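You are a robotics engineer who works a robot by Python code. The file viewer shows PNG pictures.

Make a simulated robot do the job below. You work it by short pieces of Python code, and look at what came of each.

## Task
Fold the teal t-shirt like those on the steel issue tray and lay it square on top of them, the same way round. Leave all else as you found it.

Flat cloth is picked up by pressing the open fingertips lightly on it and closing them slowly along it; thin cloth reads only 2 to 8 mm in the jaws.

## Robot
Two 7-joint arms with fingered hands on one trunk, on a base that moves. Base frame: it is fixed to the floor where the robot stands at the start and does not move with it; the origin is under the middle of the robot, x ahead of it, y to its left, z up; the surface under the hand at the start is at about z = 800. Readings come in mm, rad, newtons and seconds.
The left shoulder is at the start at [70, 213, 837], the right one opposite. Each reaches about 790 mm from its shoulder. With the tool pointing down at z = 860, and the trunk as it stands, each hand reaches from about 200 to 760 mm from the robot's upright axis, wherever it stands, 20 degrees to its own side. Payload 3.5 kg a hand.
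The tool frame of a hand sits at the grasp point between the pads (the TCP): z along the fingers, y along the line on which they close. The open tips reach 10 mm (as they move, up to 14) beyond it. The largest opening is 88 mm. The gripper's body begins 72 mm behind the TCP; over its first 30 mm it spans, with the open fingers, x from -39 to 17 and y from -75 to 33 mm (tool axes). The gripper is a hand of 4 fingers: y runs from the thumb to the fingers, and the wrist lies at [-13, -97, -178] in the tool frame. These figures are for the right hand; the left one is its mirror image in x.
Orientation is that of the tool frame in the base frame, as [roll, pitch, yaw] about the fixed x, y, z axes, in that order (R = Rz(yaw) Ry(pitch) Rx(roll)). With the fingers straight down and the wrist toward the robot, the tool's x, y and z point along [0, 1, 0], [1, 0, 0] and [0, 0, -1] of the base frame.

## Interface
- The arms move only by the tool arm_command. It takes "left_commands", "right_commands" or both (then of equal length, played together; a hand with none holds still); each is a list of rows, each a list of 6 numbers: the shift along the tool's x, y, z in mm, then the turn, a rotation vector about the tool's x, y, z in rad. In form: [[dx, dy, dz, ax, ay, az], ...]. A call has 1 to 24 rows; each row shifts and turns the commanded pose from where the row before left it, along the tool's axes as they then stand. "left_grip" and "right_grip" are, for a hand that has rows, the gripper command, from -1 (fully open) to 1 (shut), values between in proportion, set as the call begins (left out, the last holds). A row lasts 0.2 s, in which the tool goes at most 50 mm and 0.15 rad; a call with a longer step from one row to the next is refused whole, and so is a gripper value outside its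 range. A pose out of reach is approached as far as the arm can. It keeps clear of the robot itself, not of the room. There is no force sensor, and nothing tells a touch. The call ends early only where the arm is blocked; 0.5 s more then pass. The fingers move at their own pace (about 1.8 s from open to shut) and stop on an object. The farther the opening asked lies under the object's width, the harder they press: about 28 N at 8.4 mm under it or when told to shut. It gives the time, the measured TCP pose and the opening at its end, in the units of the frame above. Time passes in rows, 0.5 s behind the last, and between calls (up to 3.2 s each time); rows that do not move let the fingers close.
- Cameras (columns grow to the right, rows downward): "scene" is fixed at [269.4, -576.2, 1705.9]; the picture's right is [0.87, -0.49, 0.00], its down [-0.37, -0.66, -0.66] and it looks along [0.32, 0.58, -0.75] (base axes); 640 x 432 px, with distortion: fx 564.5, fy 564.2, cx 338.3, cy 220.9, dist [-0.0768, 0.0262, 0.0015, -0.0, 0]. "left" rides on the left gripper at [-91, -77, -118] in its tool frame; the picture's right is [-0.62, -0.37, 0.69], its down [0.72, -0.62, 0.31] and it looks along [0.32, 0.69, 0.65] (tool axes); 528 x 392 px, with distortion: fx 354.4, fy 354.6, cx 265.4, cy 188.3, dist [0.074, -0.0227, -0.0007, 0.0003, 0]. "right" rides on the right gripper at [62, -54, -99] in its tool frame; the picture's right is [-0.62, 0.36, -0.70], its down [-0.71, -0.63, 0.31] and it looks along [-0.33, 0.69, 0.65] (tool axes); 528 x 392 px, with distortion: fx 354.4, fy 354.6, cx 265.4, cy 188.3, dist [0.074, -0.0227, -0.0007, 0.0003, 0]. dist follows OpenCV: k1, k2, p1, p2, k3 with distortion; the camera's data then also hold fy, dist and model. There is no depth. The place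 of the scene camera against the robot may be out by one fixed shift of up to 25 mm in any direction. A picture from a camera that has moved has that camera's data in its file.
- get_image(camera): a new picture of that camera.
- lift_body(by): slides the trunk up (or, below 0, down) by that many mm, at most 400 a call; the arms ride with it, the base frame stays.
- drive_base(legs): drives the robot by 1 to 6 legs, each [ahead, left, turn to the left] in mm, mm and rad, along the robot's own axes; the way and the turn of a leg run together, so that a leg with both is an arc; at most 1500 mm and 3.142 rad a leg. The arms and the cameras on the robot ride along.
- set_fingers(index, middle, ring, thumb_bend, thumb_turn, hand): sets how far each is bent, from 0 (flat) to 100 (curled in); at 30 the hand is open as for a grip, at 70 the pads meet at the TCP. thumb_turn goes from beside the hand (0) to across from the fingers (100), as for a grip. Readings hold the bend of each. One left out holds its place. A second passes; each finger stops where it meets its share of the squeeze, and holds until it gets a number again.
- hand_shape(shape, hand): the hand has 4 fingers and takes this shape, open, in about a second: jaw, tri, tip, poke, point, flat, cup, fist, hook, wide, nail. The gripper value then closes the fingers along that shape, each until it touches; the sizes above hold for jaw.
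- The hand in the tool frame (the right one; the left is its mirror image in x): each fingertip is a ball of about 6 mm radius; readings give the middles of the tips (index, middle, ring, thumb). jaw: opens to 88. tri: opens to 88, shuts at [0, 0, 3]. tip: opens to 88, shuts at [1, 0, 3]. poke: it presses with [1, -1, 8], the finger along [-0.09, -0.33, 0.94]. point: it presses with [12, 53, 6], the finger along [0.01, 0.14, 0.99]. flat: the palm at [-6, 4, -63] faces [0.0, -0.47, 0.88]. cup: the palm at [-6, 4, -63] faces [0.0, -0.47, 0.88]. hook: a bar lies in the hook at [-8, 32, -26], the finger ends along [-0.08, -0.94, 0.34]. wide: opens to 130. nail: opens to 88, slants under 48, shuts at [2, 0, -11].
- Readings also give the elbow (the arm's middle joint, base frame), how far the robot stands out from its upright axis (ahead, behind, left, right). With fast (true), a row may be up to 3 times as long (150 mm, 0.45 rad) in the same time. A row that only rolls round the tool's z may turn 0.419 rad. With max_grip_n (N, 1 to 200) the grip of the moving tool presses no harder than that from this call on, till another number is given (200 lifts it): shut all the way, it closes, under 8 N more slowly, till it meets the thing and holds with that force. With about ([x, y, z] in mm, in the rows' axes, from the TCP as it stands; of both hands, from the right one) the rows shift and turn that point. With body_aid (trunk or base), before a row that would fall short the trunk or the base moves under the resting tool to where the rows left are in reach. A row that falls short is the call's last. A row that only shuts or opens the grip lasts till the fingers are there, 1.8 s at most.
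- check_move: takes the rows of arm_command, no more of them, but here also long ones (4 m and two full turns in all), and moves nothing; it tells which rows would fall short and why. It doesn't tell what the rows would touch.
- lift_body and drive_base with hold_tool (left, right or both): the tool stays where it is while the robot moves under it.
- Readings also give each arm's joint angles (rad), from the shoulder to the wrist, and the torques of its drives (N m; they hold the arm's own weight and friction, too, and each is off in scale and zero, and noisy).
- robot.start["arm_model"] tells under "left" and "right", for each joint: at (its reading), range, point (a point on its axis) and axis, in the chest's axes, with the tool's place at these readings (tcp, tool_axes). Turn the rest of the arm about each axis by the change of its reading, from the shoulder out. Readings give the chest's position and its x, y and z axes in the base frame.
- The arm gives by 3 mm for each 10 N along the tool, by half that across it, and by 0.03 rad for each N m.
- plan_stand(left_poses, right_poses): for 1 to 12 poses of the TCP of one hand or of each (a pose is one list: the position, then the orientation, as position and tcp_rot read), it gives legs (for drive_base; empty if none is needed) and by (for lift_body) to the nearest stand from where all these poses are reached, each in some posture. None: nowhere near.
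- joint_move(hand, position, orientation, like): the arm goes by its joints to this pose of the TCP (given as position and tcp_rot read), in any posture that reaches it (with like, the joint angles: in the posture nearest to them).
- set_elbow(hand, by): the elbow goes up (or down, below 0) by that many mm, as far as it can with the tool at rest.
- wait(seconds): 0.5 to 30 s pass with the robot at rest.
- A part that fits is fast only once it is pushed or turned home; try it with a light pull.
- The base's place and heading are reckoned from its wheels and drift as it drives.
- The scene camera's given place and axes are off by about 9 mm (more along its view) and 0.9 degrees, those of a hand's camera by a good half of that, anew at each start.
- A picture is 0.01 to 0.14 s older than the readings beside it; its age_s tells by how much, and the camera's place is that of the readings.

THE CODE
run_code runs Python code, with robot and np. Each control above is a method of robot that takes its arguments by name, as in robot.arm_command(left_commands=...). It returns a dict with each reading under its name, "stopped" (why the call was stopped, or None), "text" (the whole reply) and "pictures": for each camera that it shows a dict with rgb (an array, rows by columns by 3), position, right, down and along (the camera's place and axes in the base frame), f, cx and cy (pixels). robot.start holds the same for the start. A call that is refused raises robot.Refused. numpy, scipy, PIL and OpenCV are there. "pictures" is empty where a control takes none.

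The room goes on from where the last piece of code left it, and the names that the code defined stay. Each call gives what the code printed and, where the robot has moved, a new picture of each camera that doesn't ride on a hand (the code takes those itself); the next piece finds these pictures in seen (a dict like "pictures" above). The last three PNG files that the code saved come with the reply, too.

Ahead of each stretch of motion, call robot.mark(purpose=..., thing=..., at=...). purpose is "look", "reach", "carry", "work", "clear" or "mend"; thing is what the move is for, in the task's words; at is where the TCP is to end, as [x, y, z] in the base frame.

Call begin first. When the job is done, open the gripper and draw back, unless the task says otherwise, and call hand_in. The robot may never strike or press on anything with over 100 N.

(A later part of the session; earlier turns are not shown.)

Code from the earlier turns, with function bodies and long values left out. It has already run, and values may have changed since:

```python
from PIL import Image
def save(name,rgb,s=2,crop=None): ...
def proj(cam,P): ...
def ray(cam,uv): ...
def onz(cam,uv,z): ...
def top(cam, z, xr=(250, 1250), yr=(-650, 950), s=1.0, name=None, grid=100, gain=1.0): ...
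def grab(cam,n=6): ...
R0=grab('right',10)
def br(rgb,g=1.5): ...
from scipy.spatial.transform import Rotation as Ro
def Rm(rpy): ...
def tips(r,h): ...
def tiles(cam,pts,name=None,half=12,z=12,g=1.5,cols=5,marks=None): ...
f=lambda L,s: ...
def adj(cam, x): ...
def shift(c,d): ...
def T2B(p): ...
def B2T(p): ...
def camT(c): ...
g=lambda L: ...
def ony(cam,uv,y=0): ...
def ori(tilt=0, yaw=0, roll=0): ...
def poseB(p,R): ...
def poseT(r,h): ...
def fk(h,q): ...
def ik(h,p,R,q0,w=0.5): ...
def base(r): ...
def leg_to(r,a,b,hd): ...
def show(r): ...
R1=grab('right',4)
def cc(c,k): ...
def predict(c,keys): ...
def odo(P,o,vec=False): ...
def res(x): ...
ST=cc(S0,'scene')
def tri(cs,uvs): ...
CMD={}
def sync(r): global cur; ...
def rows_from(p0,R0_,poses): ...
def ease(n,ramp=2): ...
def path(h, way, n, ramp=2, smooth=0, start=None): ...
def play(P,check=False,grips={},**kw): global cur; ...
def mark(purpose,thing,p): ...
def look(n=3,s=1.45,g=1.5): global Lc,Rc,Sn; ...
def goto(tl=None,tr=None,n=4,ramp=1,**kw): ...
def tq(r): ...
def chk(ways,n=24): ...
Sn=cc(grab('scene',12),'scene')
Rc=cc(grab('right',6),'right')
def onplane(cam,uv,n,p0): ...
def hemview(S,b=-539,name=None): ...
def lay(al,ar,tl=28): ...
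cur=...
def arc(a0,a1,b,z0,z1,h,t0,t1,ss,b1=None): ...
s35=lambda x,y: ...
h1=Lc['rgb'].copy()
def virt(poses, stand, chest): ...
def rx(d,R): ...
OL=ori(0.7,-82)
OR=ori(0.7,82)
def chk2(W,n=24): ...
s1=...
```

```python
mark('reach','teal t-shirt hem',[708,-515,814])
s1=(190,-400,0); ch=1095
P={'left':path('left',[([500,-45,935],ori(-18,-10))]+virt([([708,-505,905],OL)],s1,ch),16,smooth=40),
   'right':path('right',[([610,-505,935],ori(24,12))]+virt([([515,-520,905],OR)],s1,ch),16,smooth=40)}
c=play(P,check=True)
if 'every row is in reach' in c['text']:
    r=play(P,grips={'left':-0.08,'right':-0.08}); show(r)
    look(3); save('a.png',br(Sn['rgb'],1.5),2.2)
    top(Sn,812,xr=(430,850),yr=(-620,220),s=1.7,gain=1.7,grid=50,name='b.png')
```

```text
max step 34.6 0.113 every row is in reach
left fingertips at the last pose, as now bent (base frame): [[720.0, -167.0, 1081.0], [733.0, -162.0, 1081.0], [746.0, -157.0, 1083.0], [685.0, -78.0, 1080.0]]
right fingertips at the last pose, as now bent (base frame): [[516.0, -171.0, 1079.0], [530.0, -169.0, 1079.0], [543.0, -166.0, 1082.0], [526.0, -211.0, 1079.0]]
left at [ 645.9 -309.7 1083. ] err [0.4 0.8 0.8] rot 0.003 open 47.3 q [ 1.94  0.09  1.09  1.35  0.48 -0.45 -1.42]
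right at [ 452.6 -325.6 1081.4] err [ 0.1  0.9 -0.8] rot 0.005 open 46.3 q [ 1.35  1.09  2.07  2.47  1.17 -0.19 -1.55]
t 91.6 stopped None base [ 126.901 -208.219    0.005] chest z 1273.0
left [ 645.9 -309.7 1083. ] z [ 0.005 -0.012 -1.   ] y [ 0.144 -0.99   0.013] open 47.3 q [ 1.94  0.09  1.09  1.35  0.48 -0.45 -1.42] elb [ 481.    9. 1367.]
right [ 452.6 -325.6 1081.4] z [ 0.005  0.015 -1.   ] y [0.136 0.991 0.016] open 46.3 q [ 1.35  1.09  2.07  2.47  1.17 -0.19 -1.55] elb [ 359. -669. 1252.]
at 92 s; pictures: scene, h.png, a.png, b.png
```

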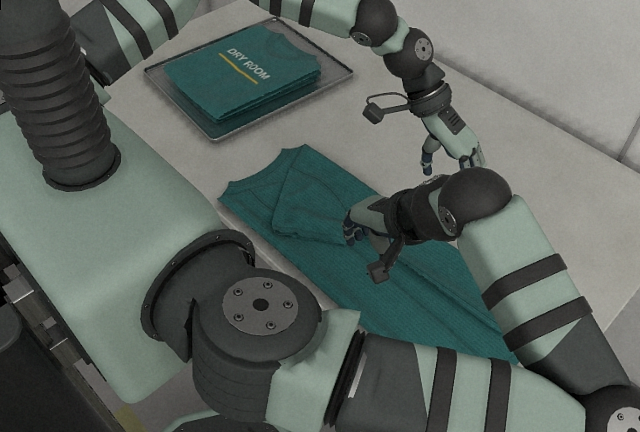

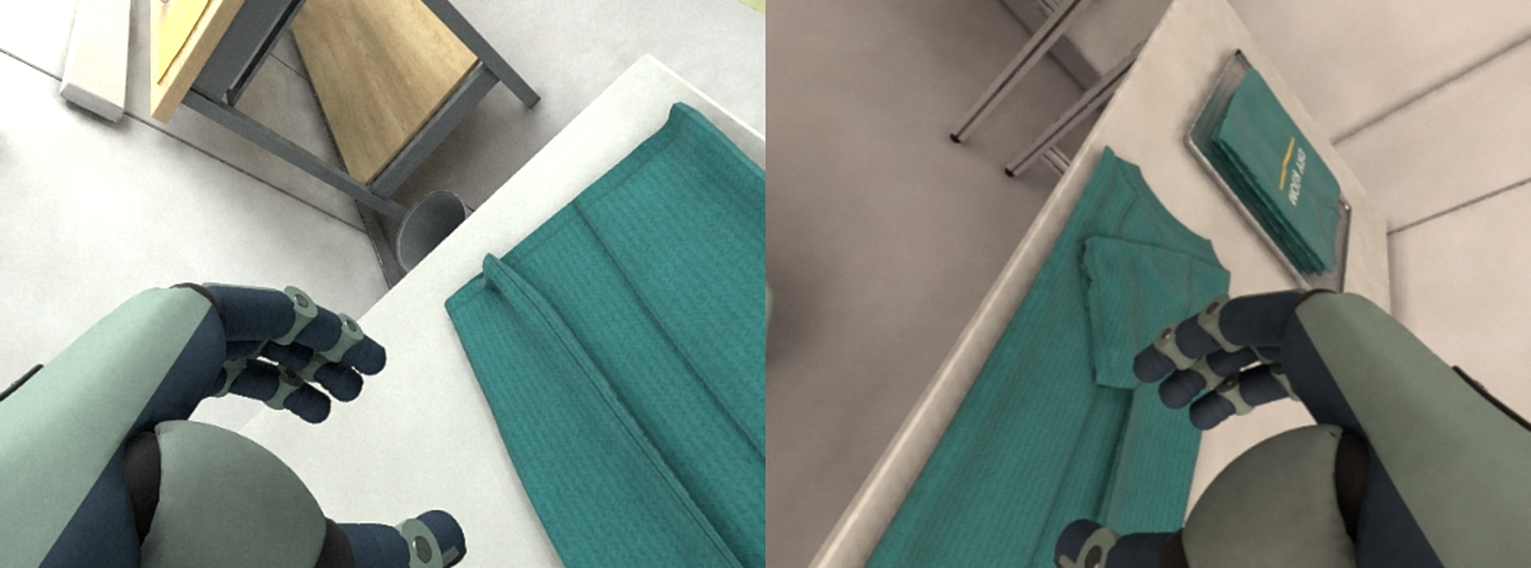

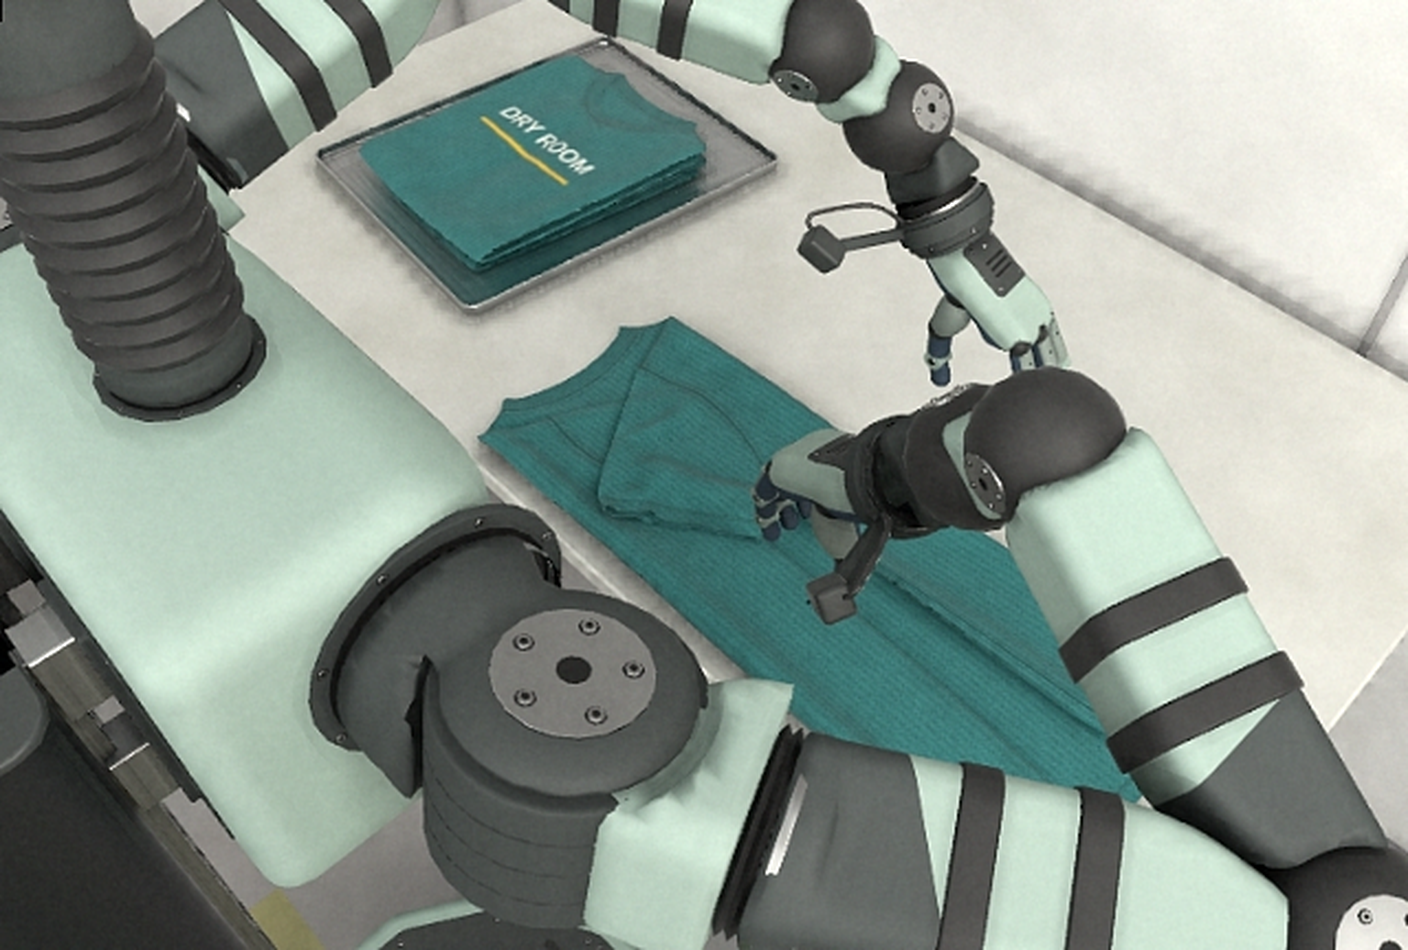

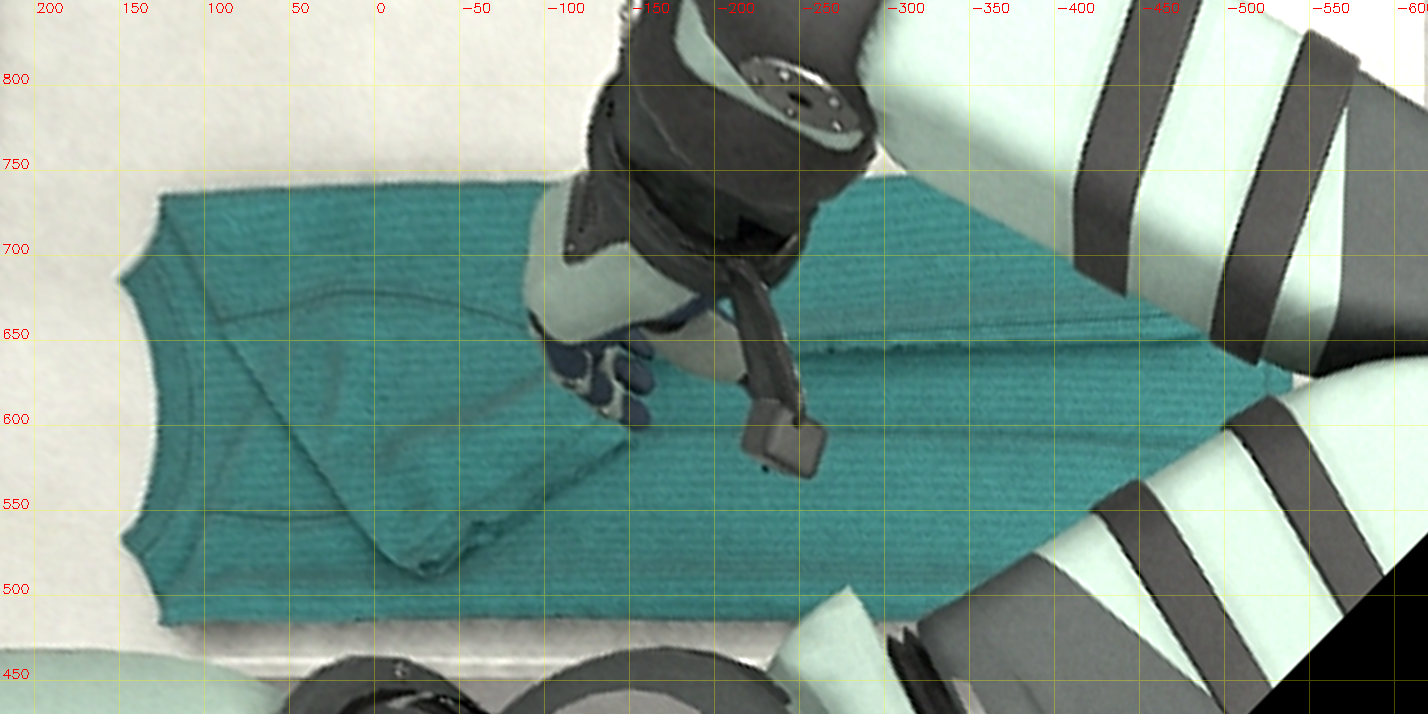

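```python
Sst=cc(grab('scene',12),'scene'); Rst=cc(grab('right',8),'right'); Lh=Lc
r=robot.drive_base(legs=[leg_to(cur,190,-400,0)]); 
r=robot.lift_body(by=1095-r['chest position'][2]); show(r); sync(r)
look(3)
a=top(Lh,808,xr=(440,800),yr=(-620,-380),s=2.2,gain=1.5,grid=50); b=top(Lc,808,xr=(440,800),yr=(-620,-380),s=2.2,gain=1.5,grid=50); c=top(Rc,808,xr=(440,800),yr=(-620,-380),s=2.2,gain=1.7,grid=50)
Image.fromarray(np.hstack([a,b,c])).save('a.png')
a=top(Sst,840,xr=(560,1040),yr=(220,640),s=1.8,gain=1.6,grid=50); b=top(Rst,840,xr=(560,1040),yr=(220,640),s=1.8,gain=1.8,grid=50)
Image.fromarray(np.hstack([a,b])).save('b.png')
```

```text
t 96.5 stopped None base [ 193.942 -401.371    0.003] chest z 1094.2
left [ 709.9 -506.6  905. ] z [ 0.007 -0.012 -1.   ] y [ 0.141 -0.99   0.013] open 47.3 q [ 1.94  0.09  1.1   1.35  0.48 -0.45 -1.42] elb [ 546. -188. 1188.]
right [ 516.  -521.4  904. ] z [ 0.007  0.017 -1.   ] y [0.139 0.99  0.018] open 46.3 q [ 1.35  1.09  2.08  2.47  1.17 -0.19 -1.55] elb [ 423. -865. 1073.]
at 97 s; pictures: scene, h.png, a.png, b.png
```

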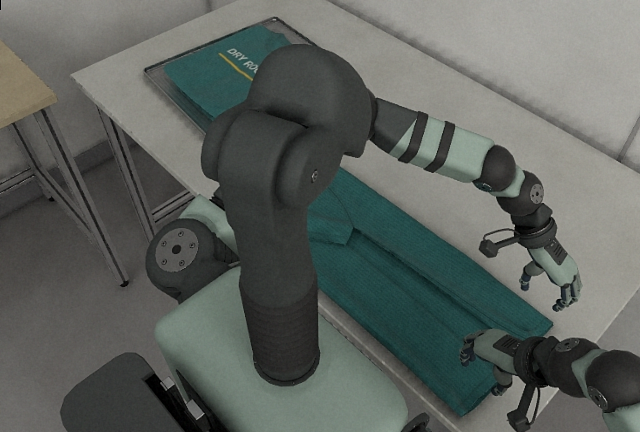

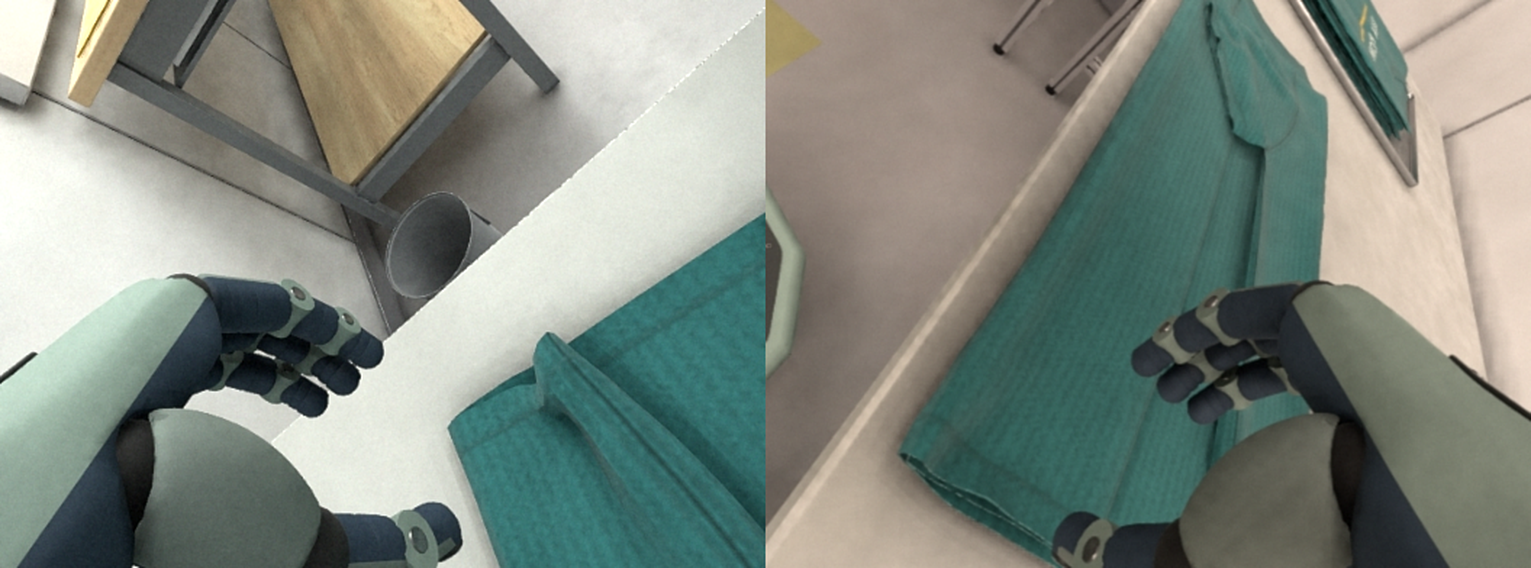

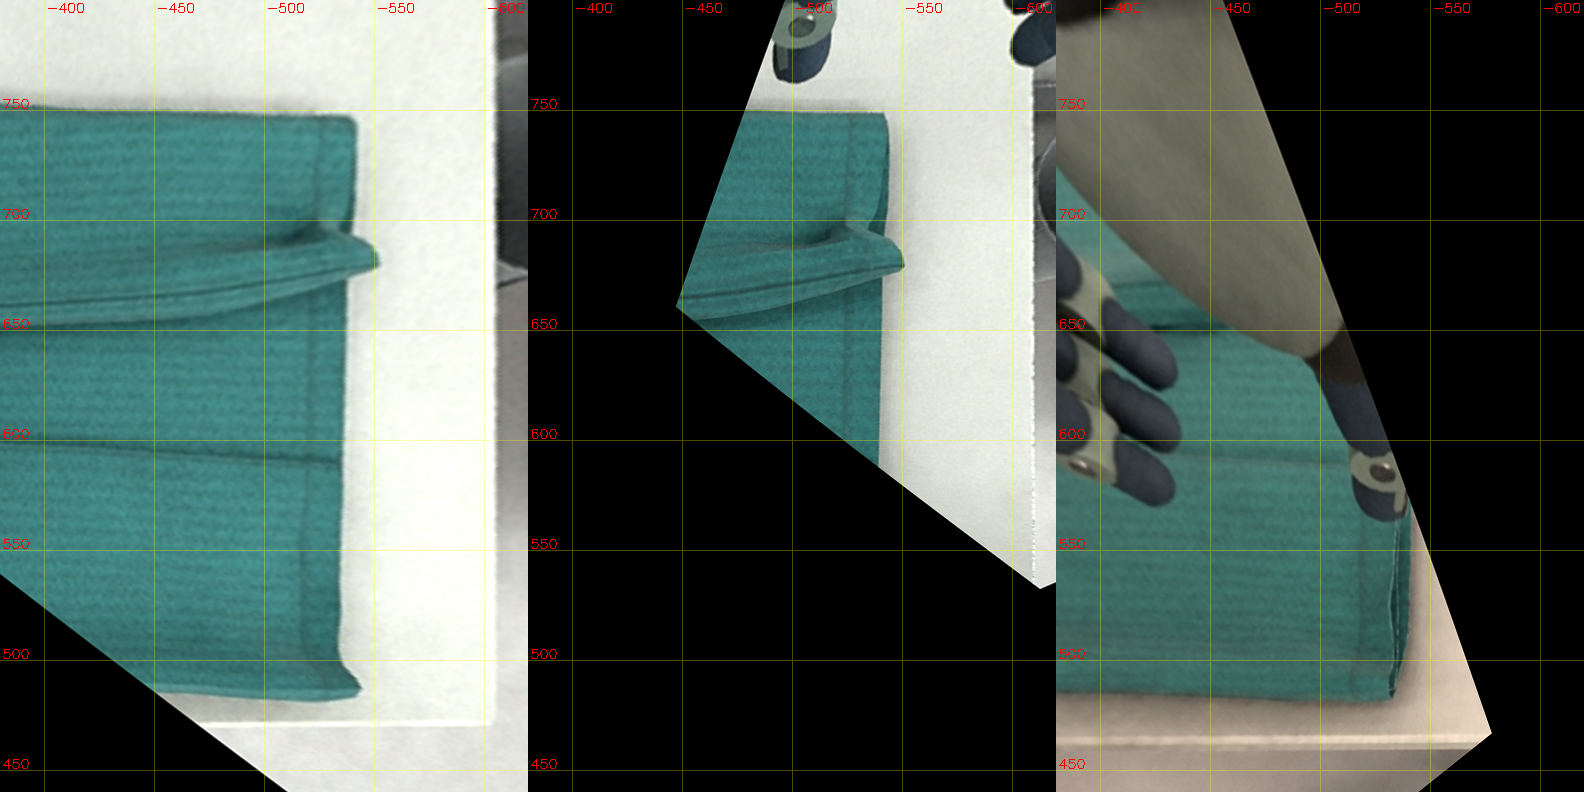

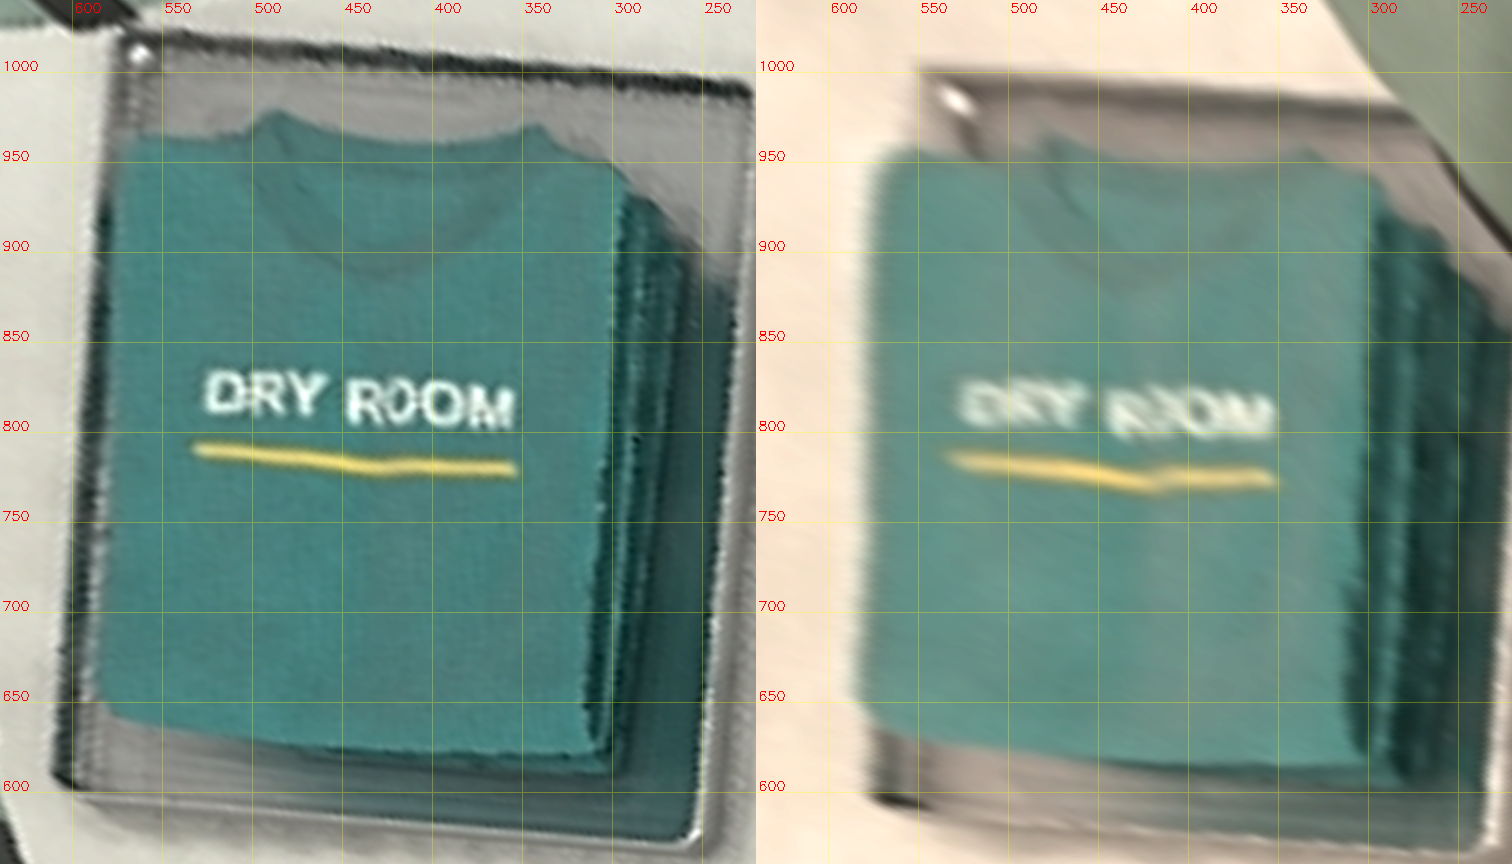

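```python
OL2=ori(-2,-84); OR2=ori(3.5,84)
r=goto(([714,-520,819],OL2),([516,-517,816],OR2),n=6,ramp=2); tq(r)
r=goto([714,-520,813],[516,-517,810],n=2); tq(r)
print(B2T(tips(r,'left')),B2T(tips(r,'right')))
look(2)
```

```text
left at [ 713.9 -520.8  818.2] err [-0.1 -0.8 -0.8] rot 0.003 open 47.7 q [ 1.78 -0.04  0.98  1.18  0.4  -0.44 -1.49]
right at [ 516.5 -517.8  815.8] err [ 0.5 -0.8 -0.2] rot 0.006 open 46.3 q [ 1.11  1.12  1.89  2.37  0.97  0.01 -1.88]
    left [16.65, 1.62, 5.35, -2.03, -0.75, 0.06, 0.02] [49.0, 48.0, 48.0, 48.0, 100.0] [3.1, 3.2, -0.5, 3.8]
    right [8.66, 3.12, 4.47, 1.5, -0.79, -0.19, 0.04] [49.0, 49.0, 49.0, 51.0, 100.0] [3.6, 2.1, 0.3, 2.3]
left at [ 713.9 -521.   814.5] err [-0.1 -1.   1.5] rot 0.003 open 48.1 q [ 1.76 -0.05  0.97  1.17  0.4  -0.44 -1.49]
right at [ 516.5 -516.9  812.2] err [0.5 0.1 2.2] rot 0.003 open 46.4 q [ 1.1   1.12  1.88  2.36  0.95  0.02 -1.91]
    left [14.66, 0.43, 3.98, -1.95, -0.29, -0.05, 0.03] [49.0, 48.0, 48.0, 48.0, 100.0] [3.1, 3.2, -0.5, 3.5]
    right [6.68, 3.49, 3.21, 0.44, -0.23, 0.1, -0.06] [49.0, 49.0, 49.0, 50.0, 100.0] [3.6, 3.1, 0.3, 2.3]
[[ 711.455 -551.362  810.344]
 [ 726.663 -549.682  810.293]
 [ 740.275 -549.204  814.004]
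 [ 710.832 -489.118  812.106]] [[ 514.2   -487.084  810.423]
 [ 527.658 -489.138  810.911]
 [ 543.085 -489.638  813.818]
 [ 512.318 -546.881  807.995]]
at 99 s; pictures: scene, h.png
```

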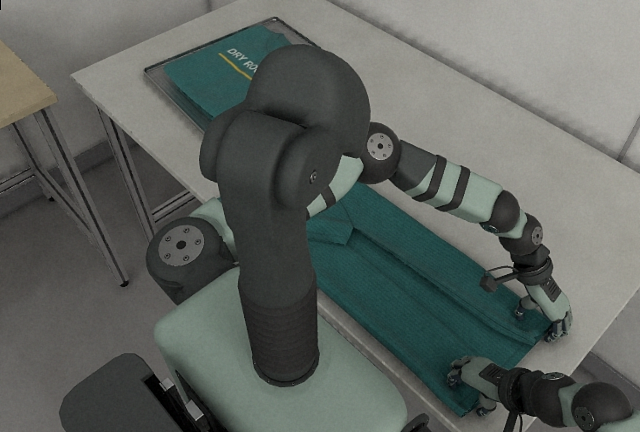

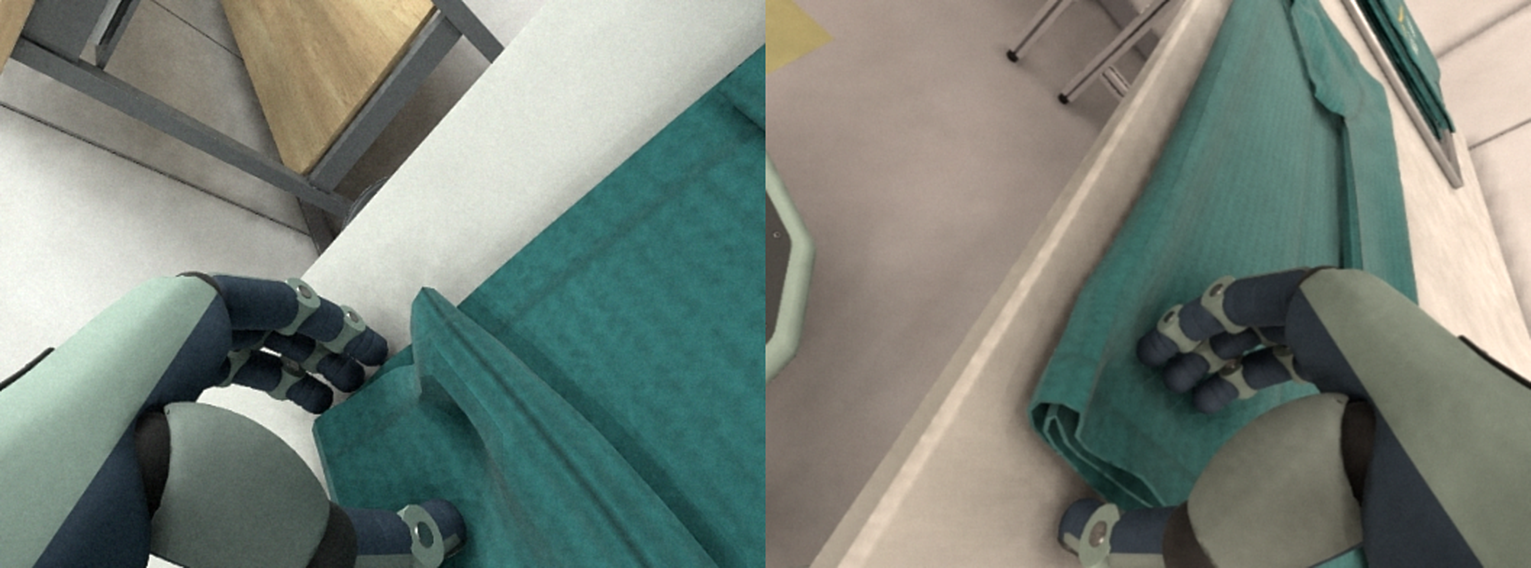

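```python
mark('work','teal t-shirt hem',[714,95,850])
r=goto([714,-503,813],[516,-500,810],n=6,ramp=0,grips={'left':1,'right':1}); tq(r)
for i in range(3):
    if max(r['right_opening'],r['left_opening'])<7: break
    r=robot.wait(seconds=0.5); cur=r; print(r['left_opening'],r['right_opening'])
print(B2T(tips(r,'left')),B2T(tips(r,'right')))
look(1); save('a.png',br(Sn['rgb'],1.6),6,(420,260,600,432))
```

```text
left at [ 714.3 -504.7  815.4] err [ 0.3 -1.7  2.4] rot 0.003 open 10.4 q [ 1.78 -0.    0.96  1.22  0.39 -0.43 -1.5 ]
right at [ 516.9 -498.5  812.9] err [0.9 1.5 2.9] rot 0.009 open 12.1 q [ 1.07  1.05  1.92  2.36  0.98  0.06 -1.87]
    left [14.7, 1.56, 3.59, -1.75, -0.22, 0.16, -0.07] [67.0, 70.0, 68.0, 62.0, 100.0] [4.1, 3.1, -0.7, 3.1]
    right [6.95, 3.36, 1.85, 1.13, 0.89, 0.05, 0.02] [66.0, 66.0, 68.0, 63.0, 100.0] [4.0, 3.0, 1.1, 3.1]
0.0 0.0
[[ 708.342 -506.895  812.508]
 [ 722.802 -504.774  811.986]
 [ 737.733 -501.533  815.604]
 [ 712.297 -491.688  812.21 ]] [[ 511.624 -492.6    810.176]
 [ 527.878 -494.87   810.017]
 [ 540.443 -498.612  813.323]
 [ 515.173 -507.859  809.885]]
at 102 s; pictures: scene, h.png, a.png
```

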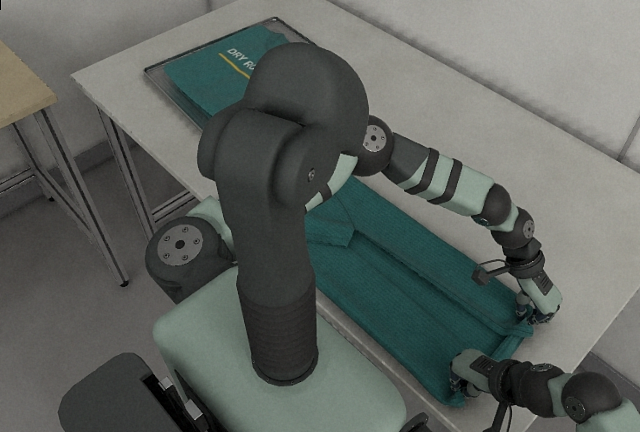

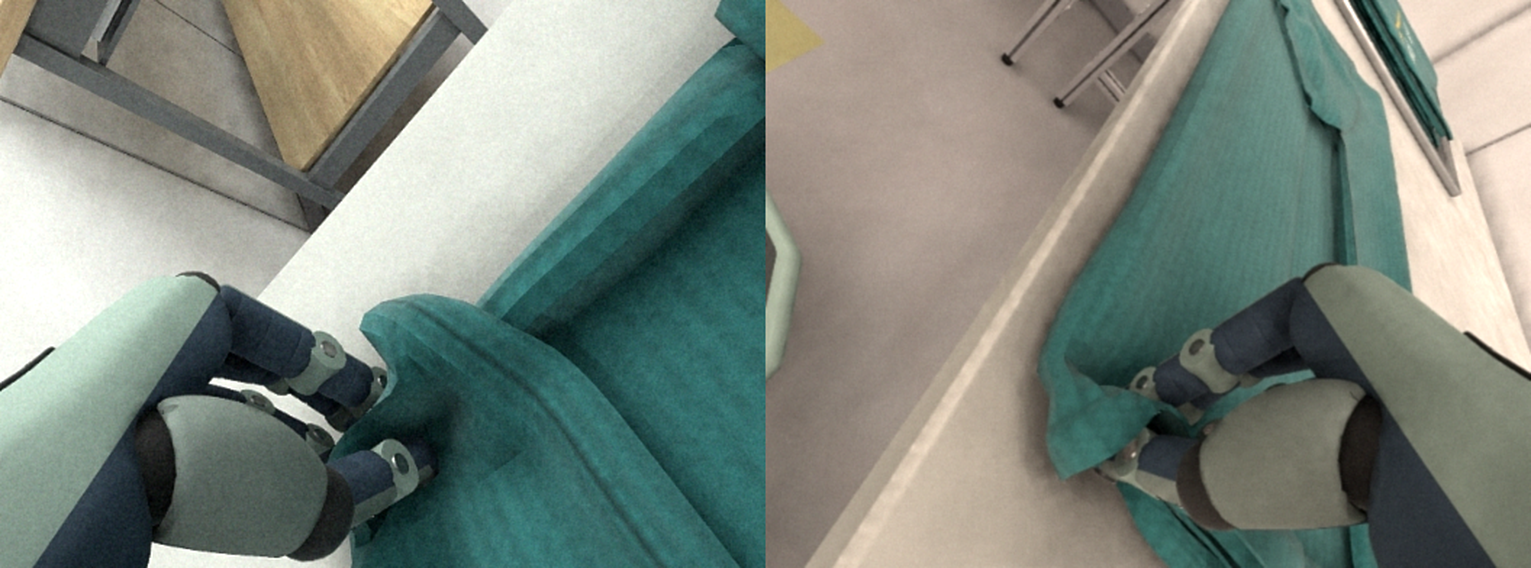

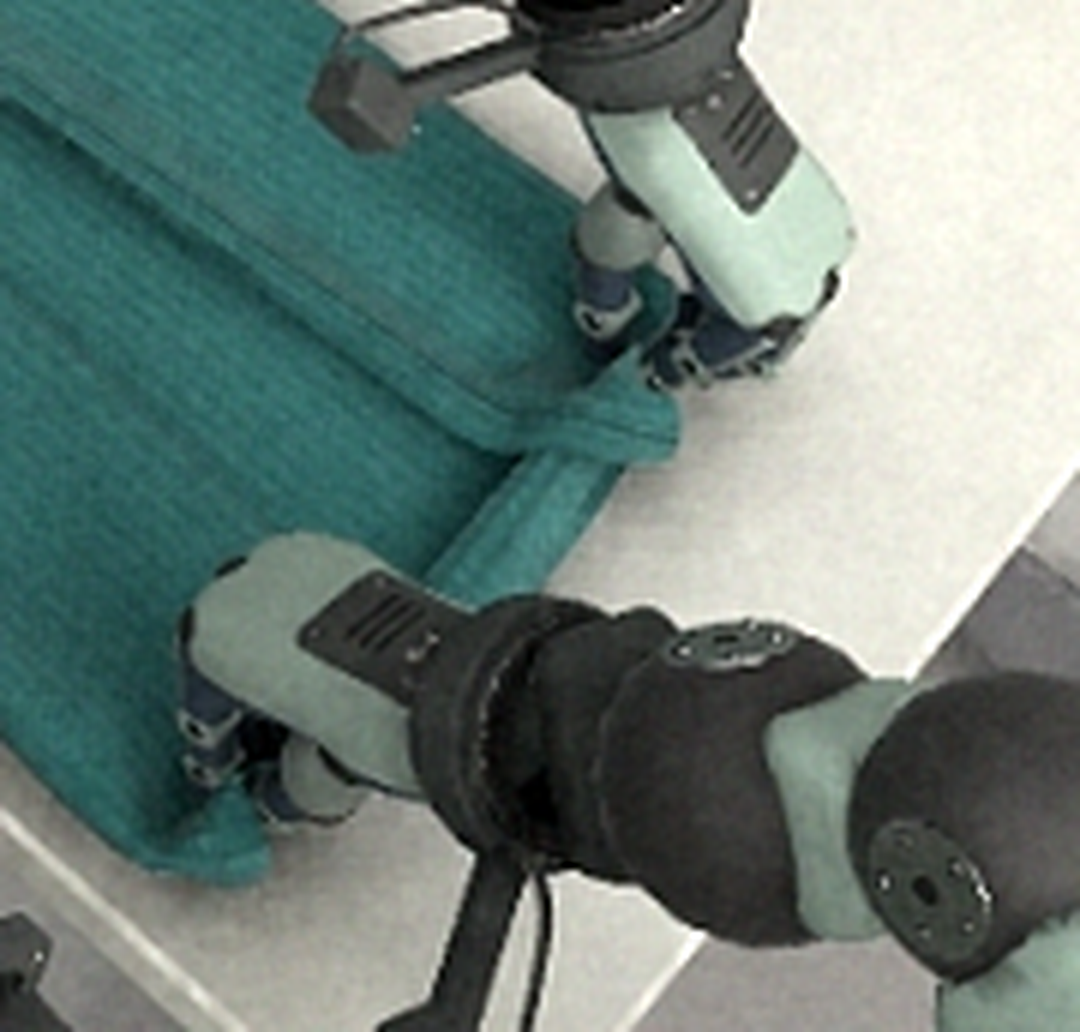

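```python
def harc(a,dz,O,ths,r=294,c=-203,t0=0):
    return [(np.array([a,c-r*np.cos(np.radians(t)),dz+r*np.sin(np.radians(t))*0.96]),rx(-t*0.27,O)) for t in ths]
ths=ease(11,2)*56
P={'left':harc(715,815,OL2,ths),'right':harc(515,812,OR2,ths)}
c=play(P,check=True)
if 'every row is in reach' in c['text']:
    r=play(P)
    look(2); save('a.png',br(Sn['rgb'],1.5),2.2)
```

```text
max step 31.3 0.029 every row is in reach
left fingertips at the last pose, as now bent (base frame): [[785.0, -164.0, 1045.0], [798.0, -159.0, 1045.0], [811.0, -151.0, 1047.0], [783.0, -150.0, 1043.0]]
right fingertips at the last pose, as now bent (base frame): [[592.0, -213.0, 1042.0], [605.0, -210.0, 1041.0], [620.0, -209.0, 1044.0], [599.0, -224.0, 1043.0]]
left at [ 715.8 -368.8 1047.5] err [ 0.8 -1.4 -1.5] rot 0.005 open 0.0 q [ 2.17  0.56  1.11  1.51  0.44 -0.79 -1.49]
right at [ 515.6 -367.8 1044.7] err [ 0.6 -0.4 -1.3] rot 0.005 open 0.0 q [ 2.13  0.34  1.78  2.04  1.2  -0.46 -1.06]
at 107 s; pictures: scene, h.png, a.png
```

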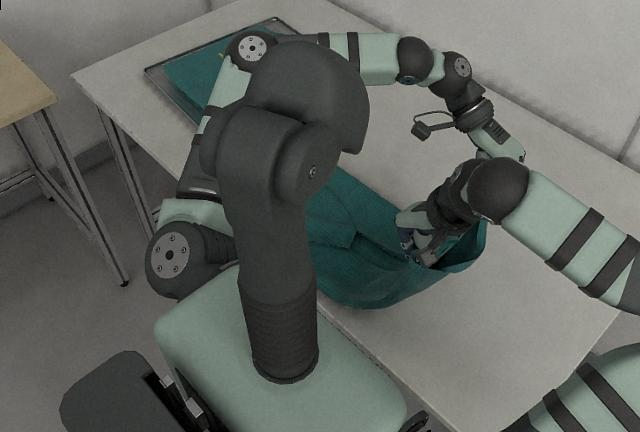

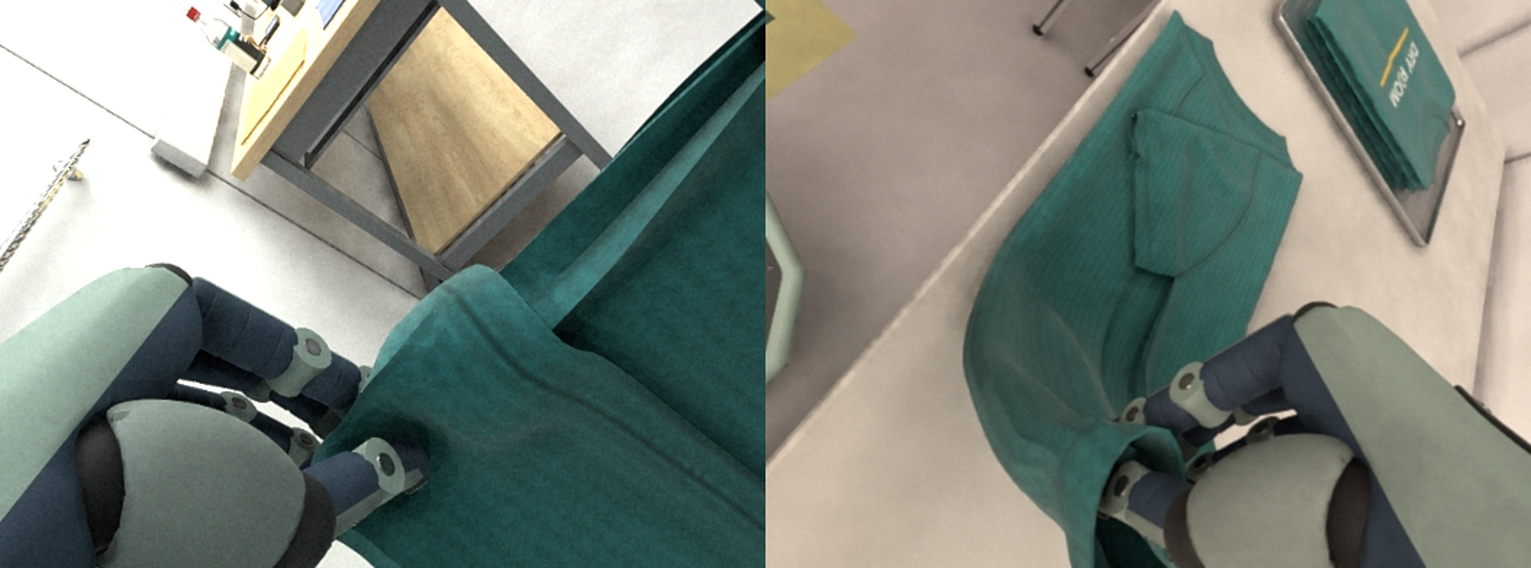

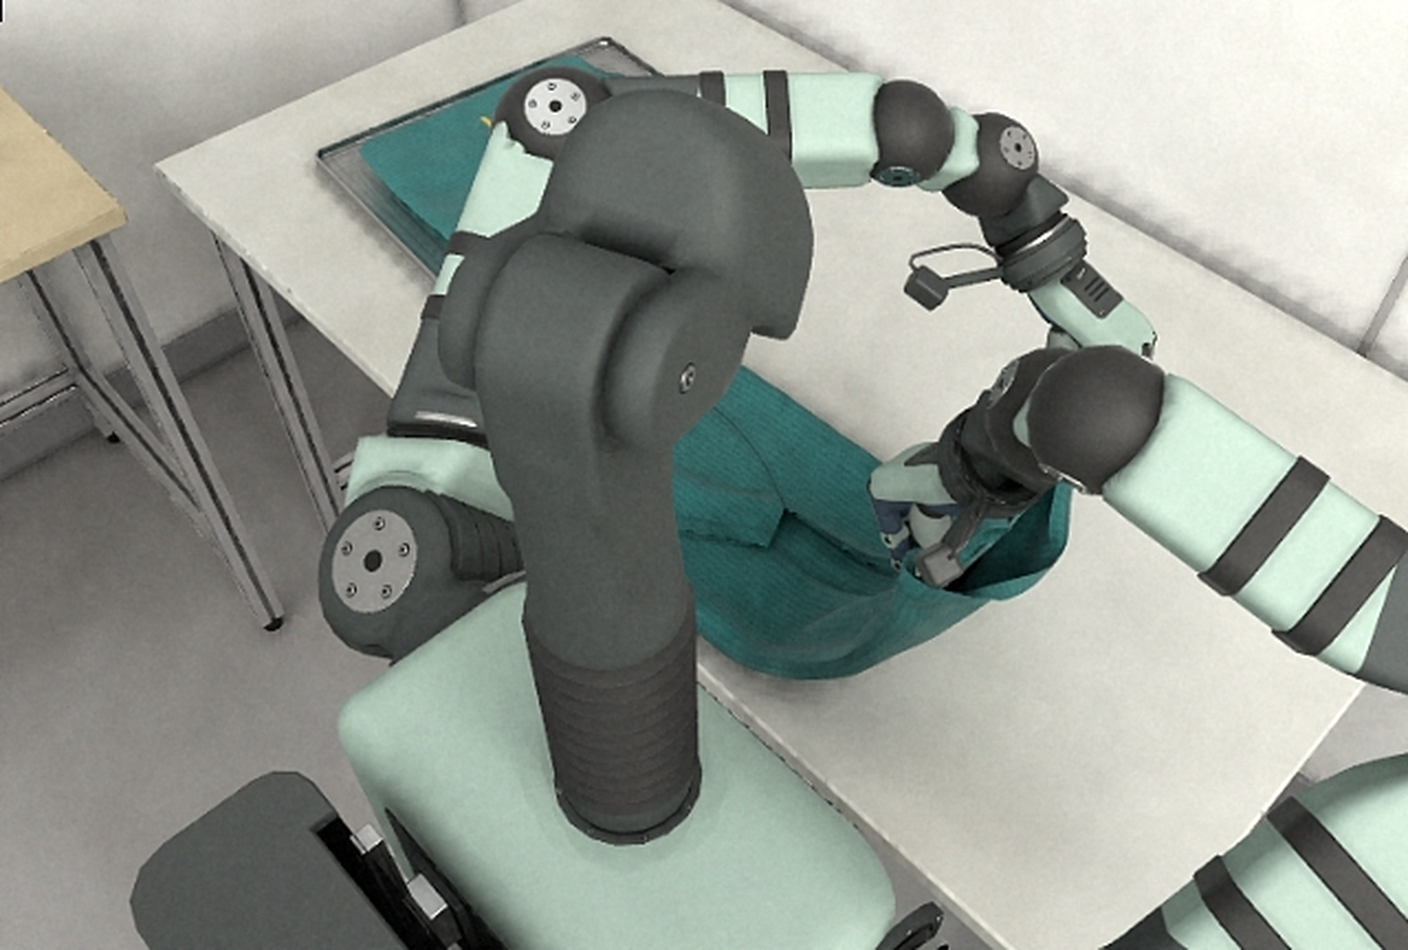

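```python
r=robot.drive_base(legs=[leg_to(cur,194,-75,0)]); show(r); sync(r)
look(2); save('a.png',br(Sn['rgb'],1.5),2.2)
```

```text
t 112.8 stopped None base [195.874 -74.653  -0.005] chest z 1095.3
left [ 715.   -43.4 1047.7] z [-0.009 -0.225 -0.974] y [ 0.101 -0.97   0.223] open 0.0 q [ 2.17  0.56  1.11  1.51  0.44 -0.79 -1.49] elb [ 491.  271. 1233.]
right [ 515.5  -41.5 1044.9] z [ 0.002 -0.203 -0.979] y [ 0.111  0.973 -0.201] open 0.0 q [ 2.13  0.34  1.78  2.04  1.21 -0.46 -1.07] elb [ 503. -361. 1254.]
at 114 s; pictures: scene, h.png, a.png
```

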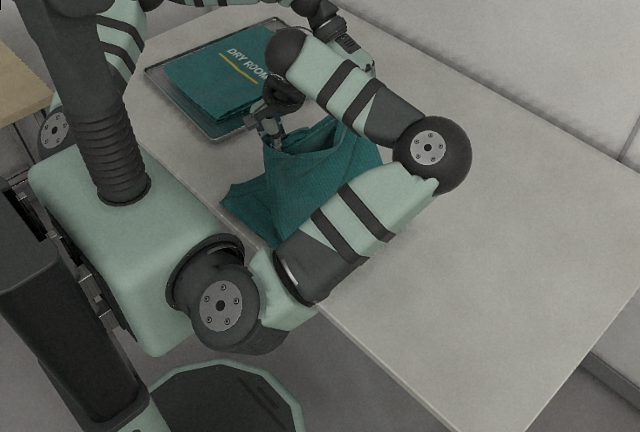

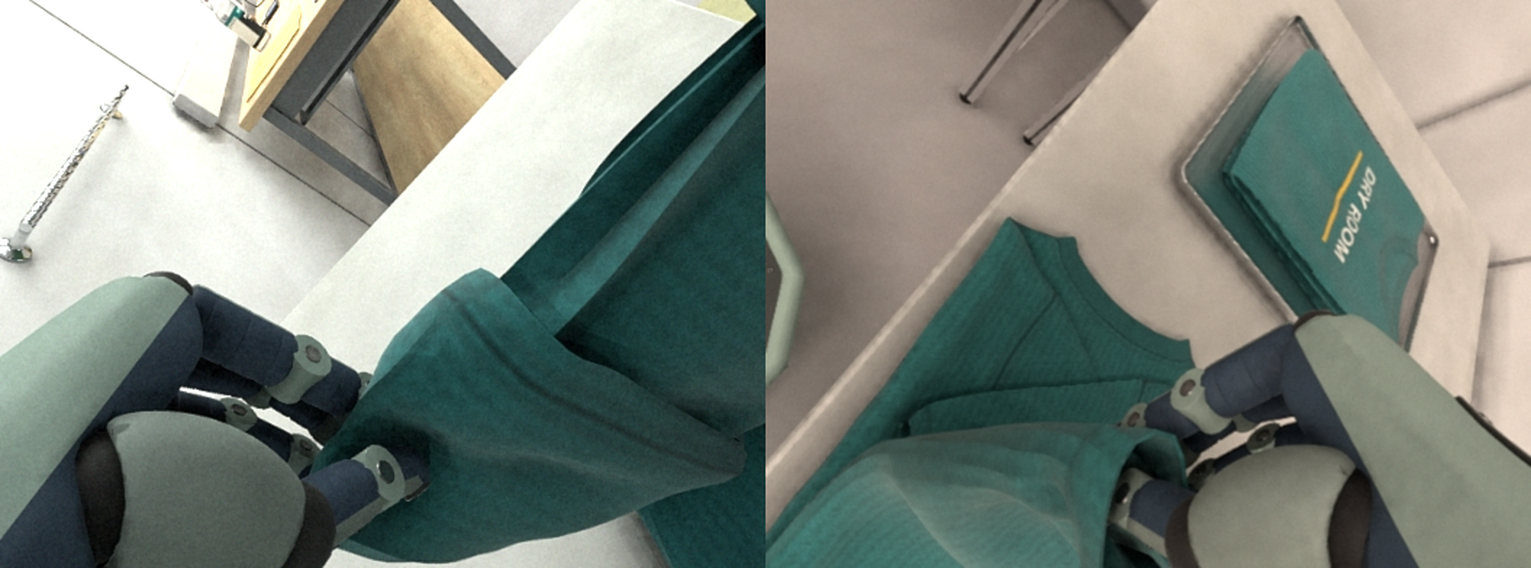

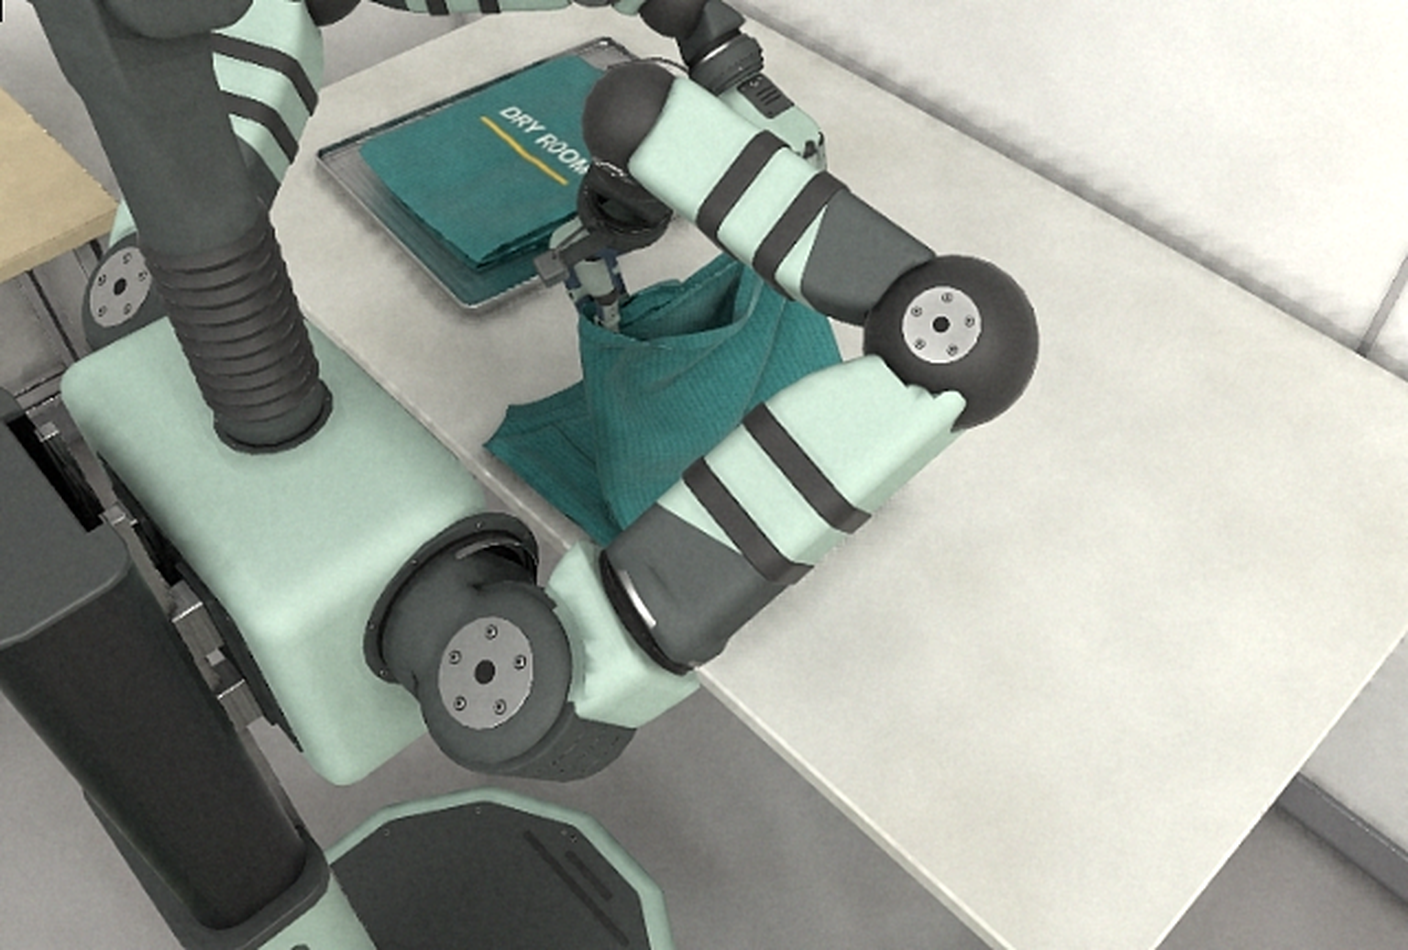

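```python
print('scene',onz(Sn,f([(484,445),(509,405)],2.2),808))
print('right cam',onz(Rc,[((1009-765.6)/1.45,217/1.45),((1075-765.6)/1.45,237/1.45),((1190-765.6)/1.45,340/1.45)],808))
Rst2=Rc
def harc2(a,dz,O,ths,r=290,c=-205):
    return [(np.array([a,c-r*np.cos(np.radians(t)),dz+r*np.sin(np.radians(t))*0.96]),rx(-15-(t-124)*0.42,O)) for t in ths]
ths=124+ease(10,2)*(168-124)
P={'left':harc2(714,816,OL2,ths),'right':harc2(514,813,OR2,ths)}
print(P['left'][0][0],P['left'][-1][0])
c=play(P,check=True)
if 'every row is in reach' in c['text']:
    r=play(P); show(r)
    look(2); save('a.png',br(Sn['rgb'],1.5),4,(160,70,480,340))
```

```text
scene [[482.877 116.248 808.   ]
 [533.124 142.537 808.   ]]
right cam [[474.563 115.176 808.   ]
 [527.428 142.552 808.   ]
 [681.171 144.981 808.   ]]
[ 714.     -37.112 1043.002] [714.     78.663 873.883]
max step 27.3 0.04 every row is in reach
left fingertips at the last pose, as now bent (base frame): [[663.0, 264.0, 873.0], [675.0, 269.0, 872.0], [688.0, 279.0, 872.0], [662.0, 277.0, 866.0]]
right fingertips at the last pose, as now bent (base frame): [[469.0, 215.0, 866.0], [483.0, 218.0, 867.0], [497.0, 219.0, 872.0], [475.0, 205.0, 872.0]]
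left at [713.7  78.7 875. ] err [-0.3  0.1  1.1] rot 0.009 open 0.0 q [ 1.7   0.91  0.99  1.46  0.   -0.91 -1.81]
right at [514.4  78.7 870.8] err [ 0.4  0.1 -0.1] rot 0.004 open 0.0 q [ 1.96 -0.38  1.4   1.49  1.18 -0.27 -1.13]
t 117.0 stopped None base [195.874 -74.653  -0.005] chest z 1095.3
left [713.7  78.7 875. ] z [-0.002 -0.516 -0.857] y [ 0.101 -0.852  0.513] open 0.0 q [ 1.7   0.91  0.99  1.46  0.   -0.91 -1.81] elb [ 468.  354. 1106.]
right [514.4  78.7 870.8] z [ 0.006 -0.497 -0.868] y [ 0.102  0.863 -0.494] open 0.0 q [ 1.96 -0.38  1.4   1.49  1.18 -0.27 -1.13] elb [ 509. -152. 1190.]
at 118 s; pictures: scene, h.png, a.png
```

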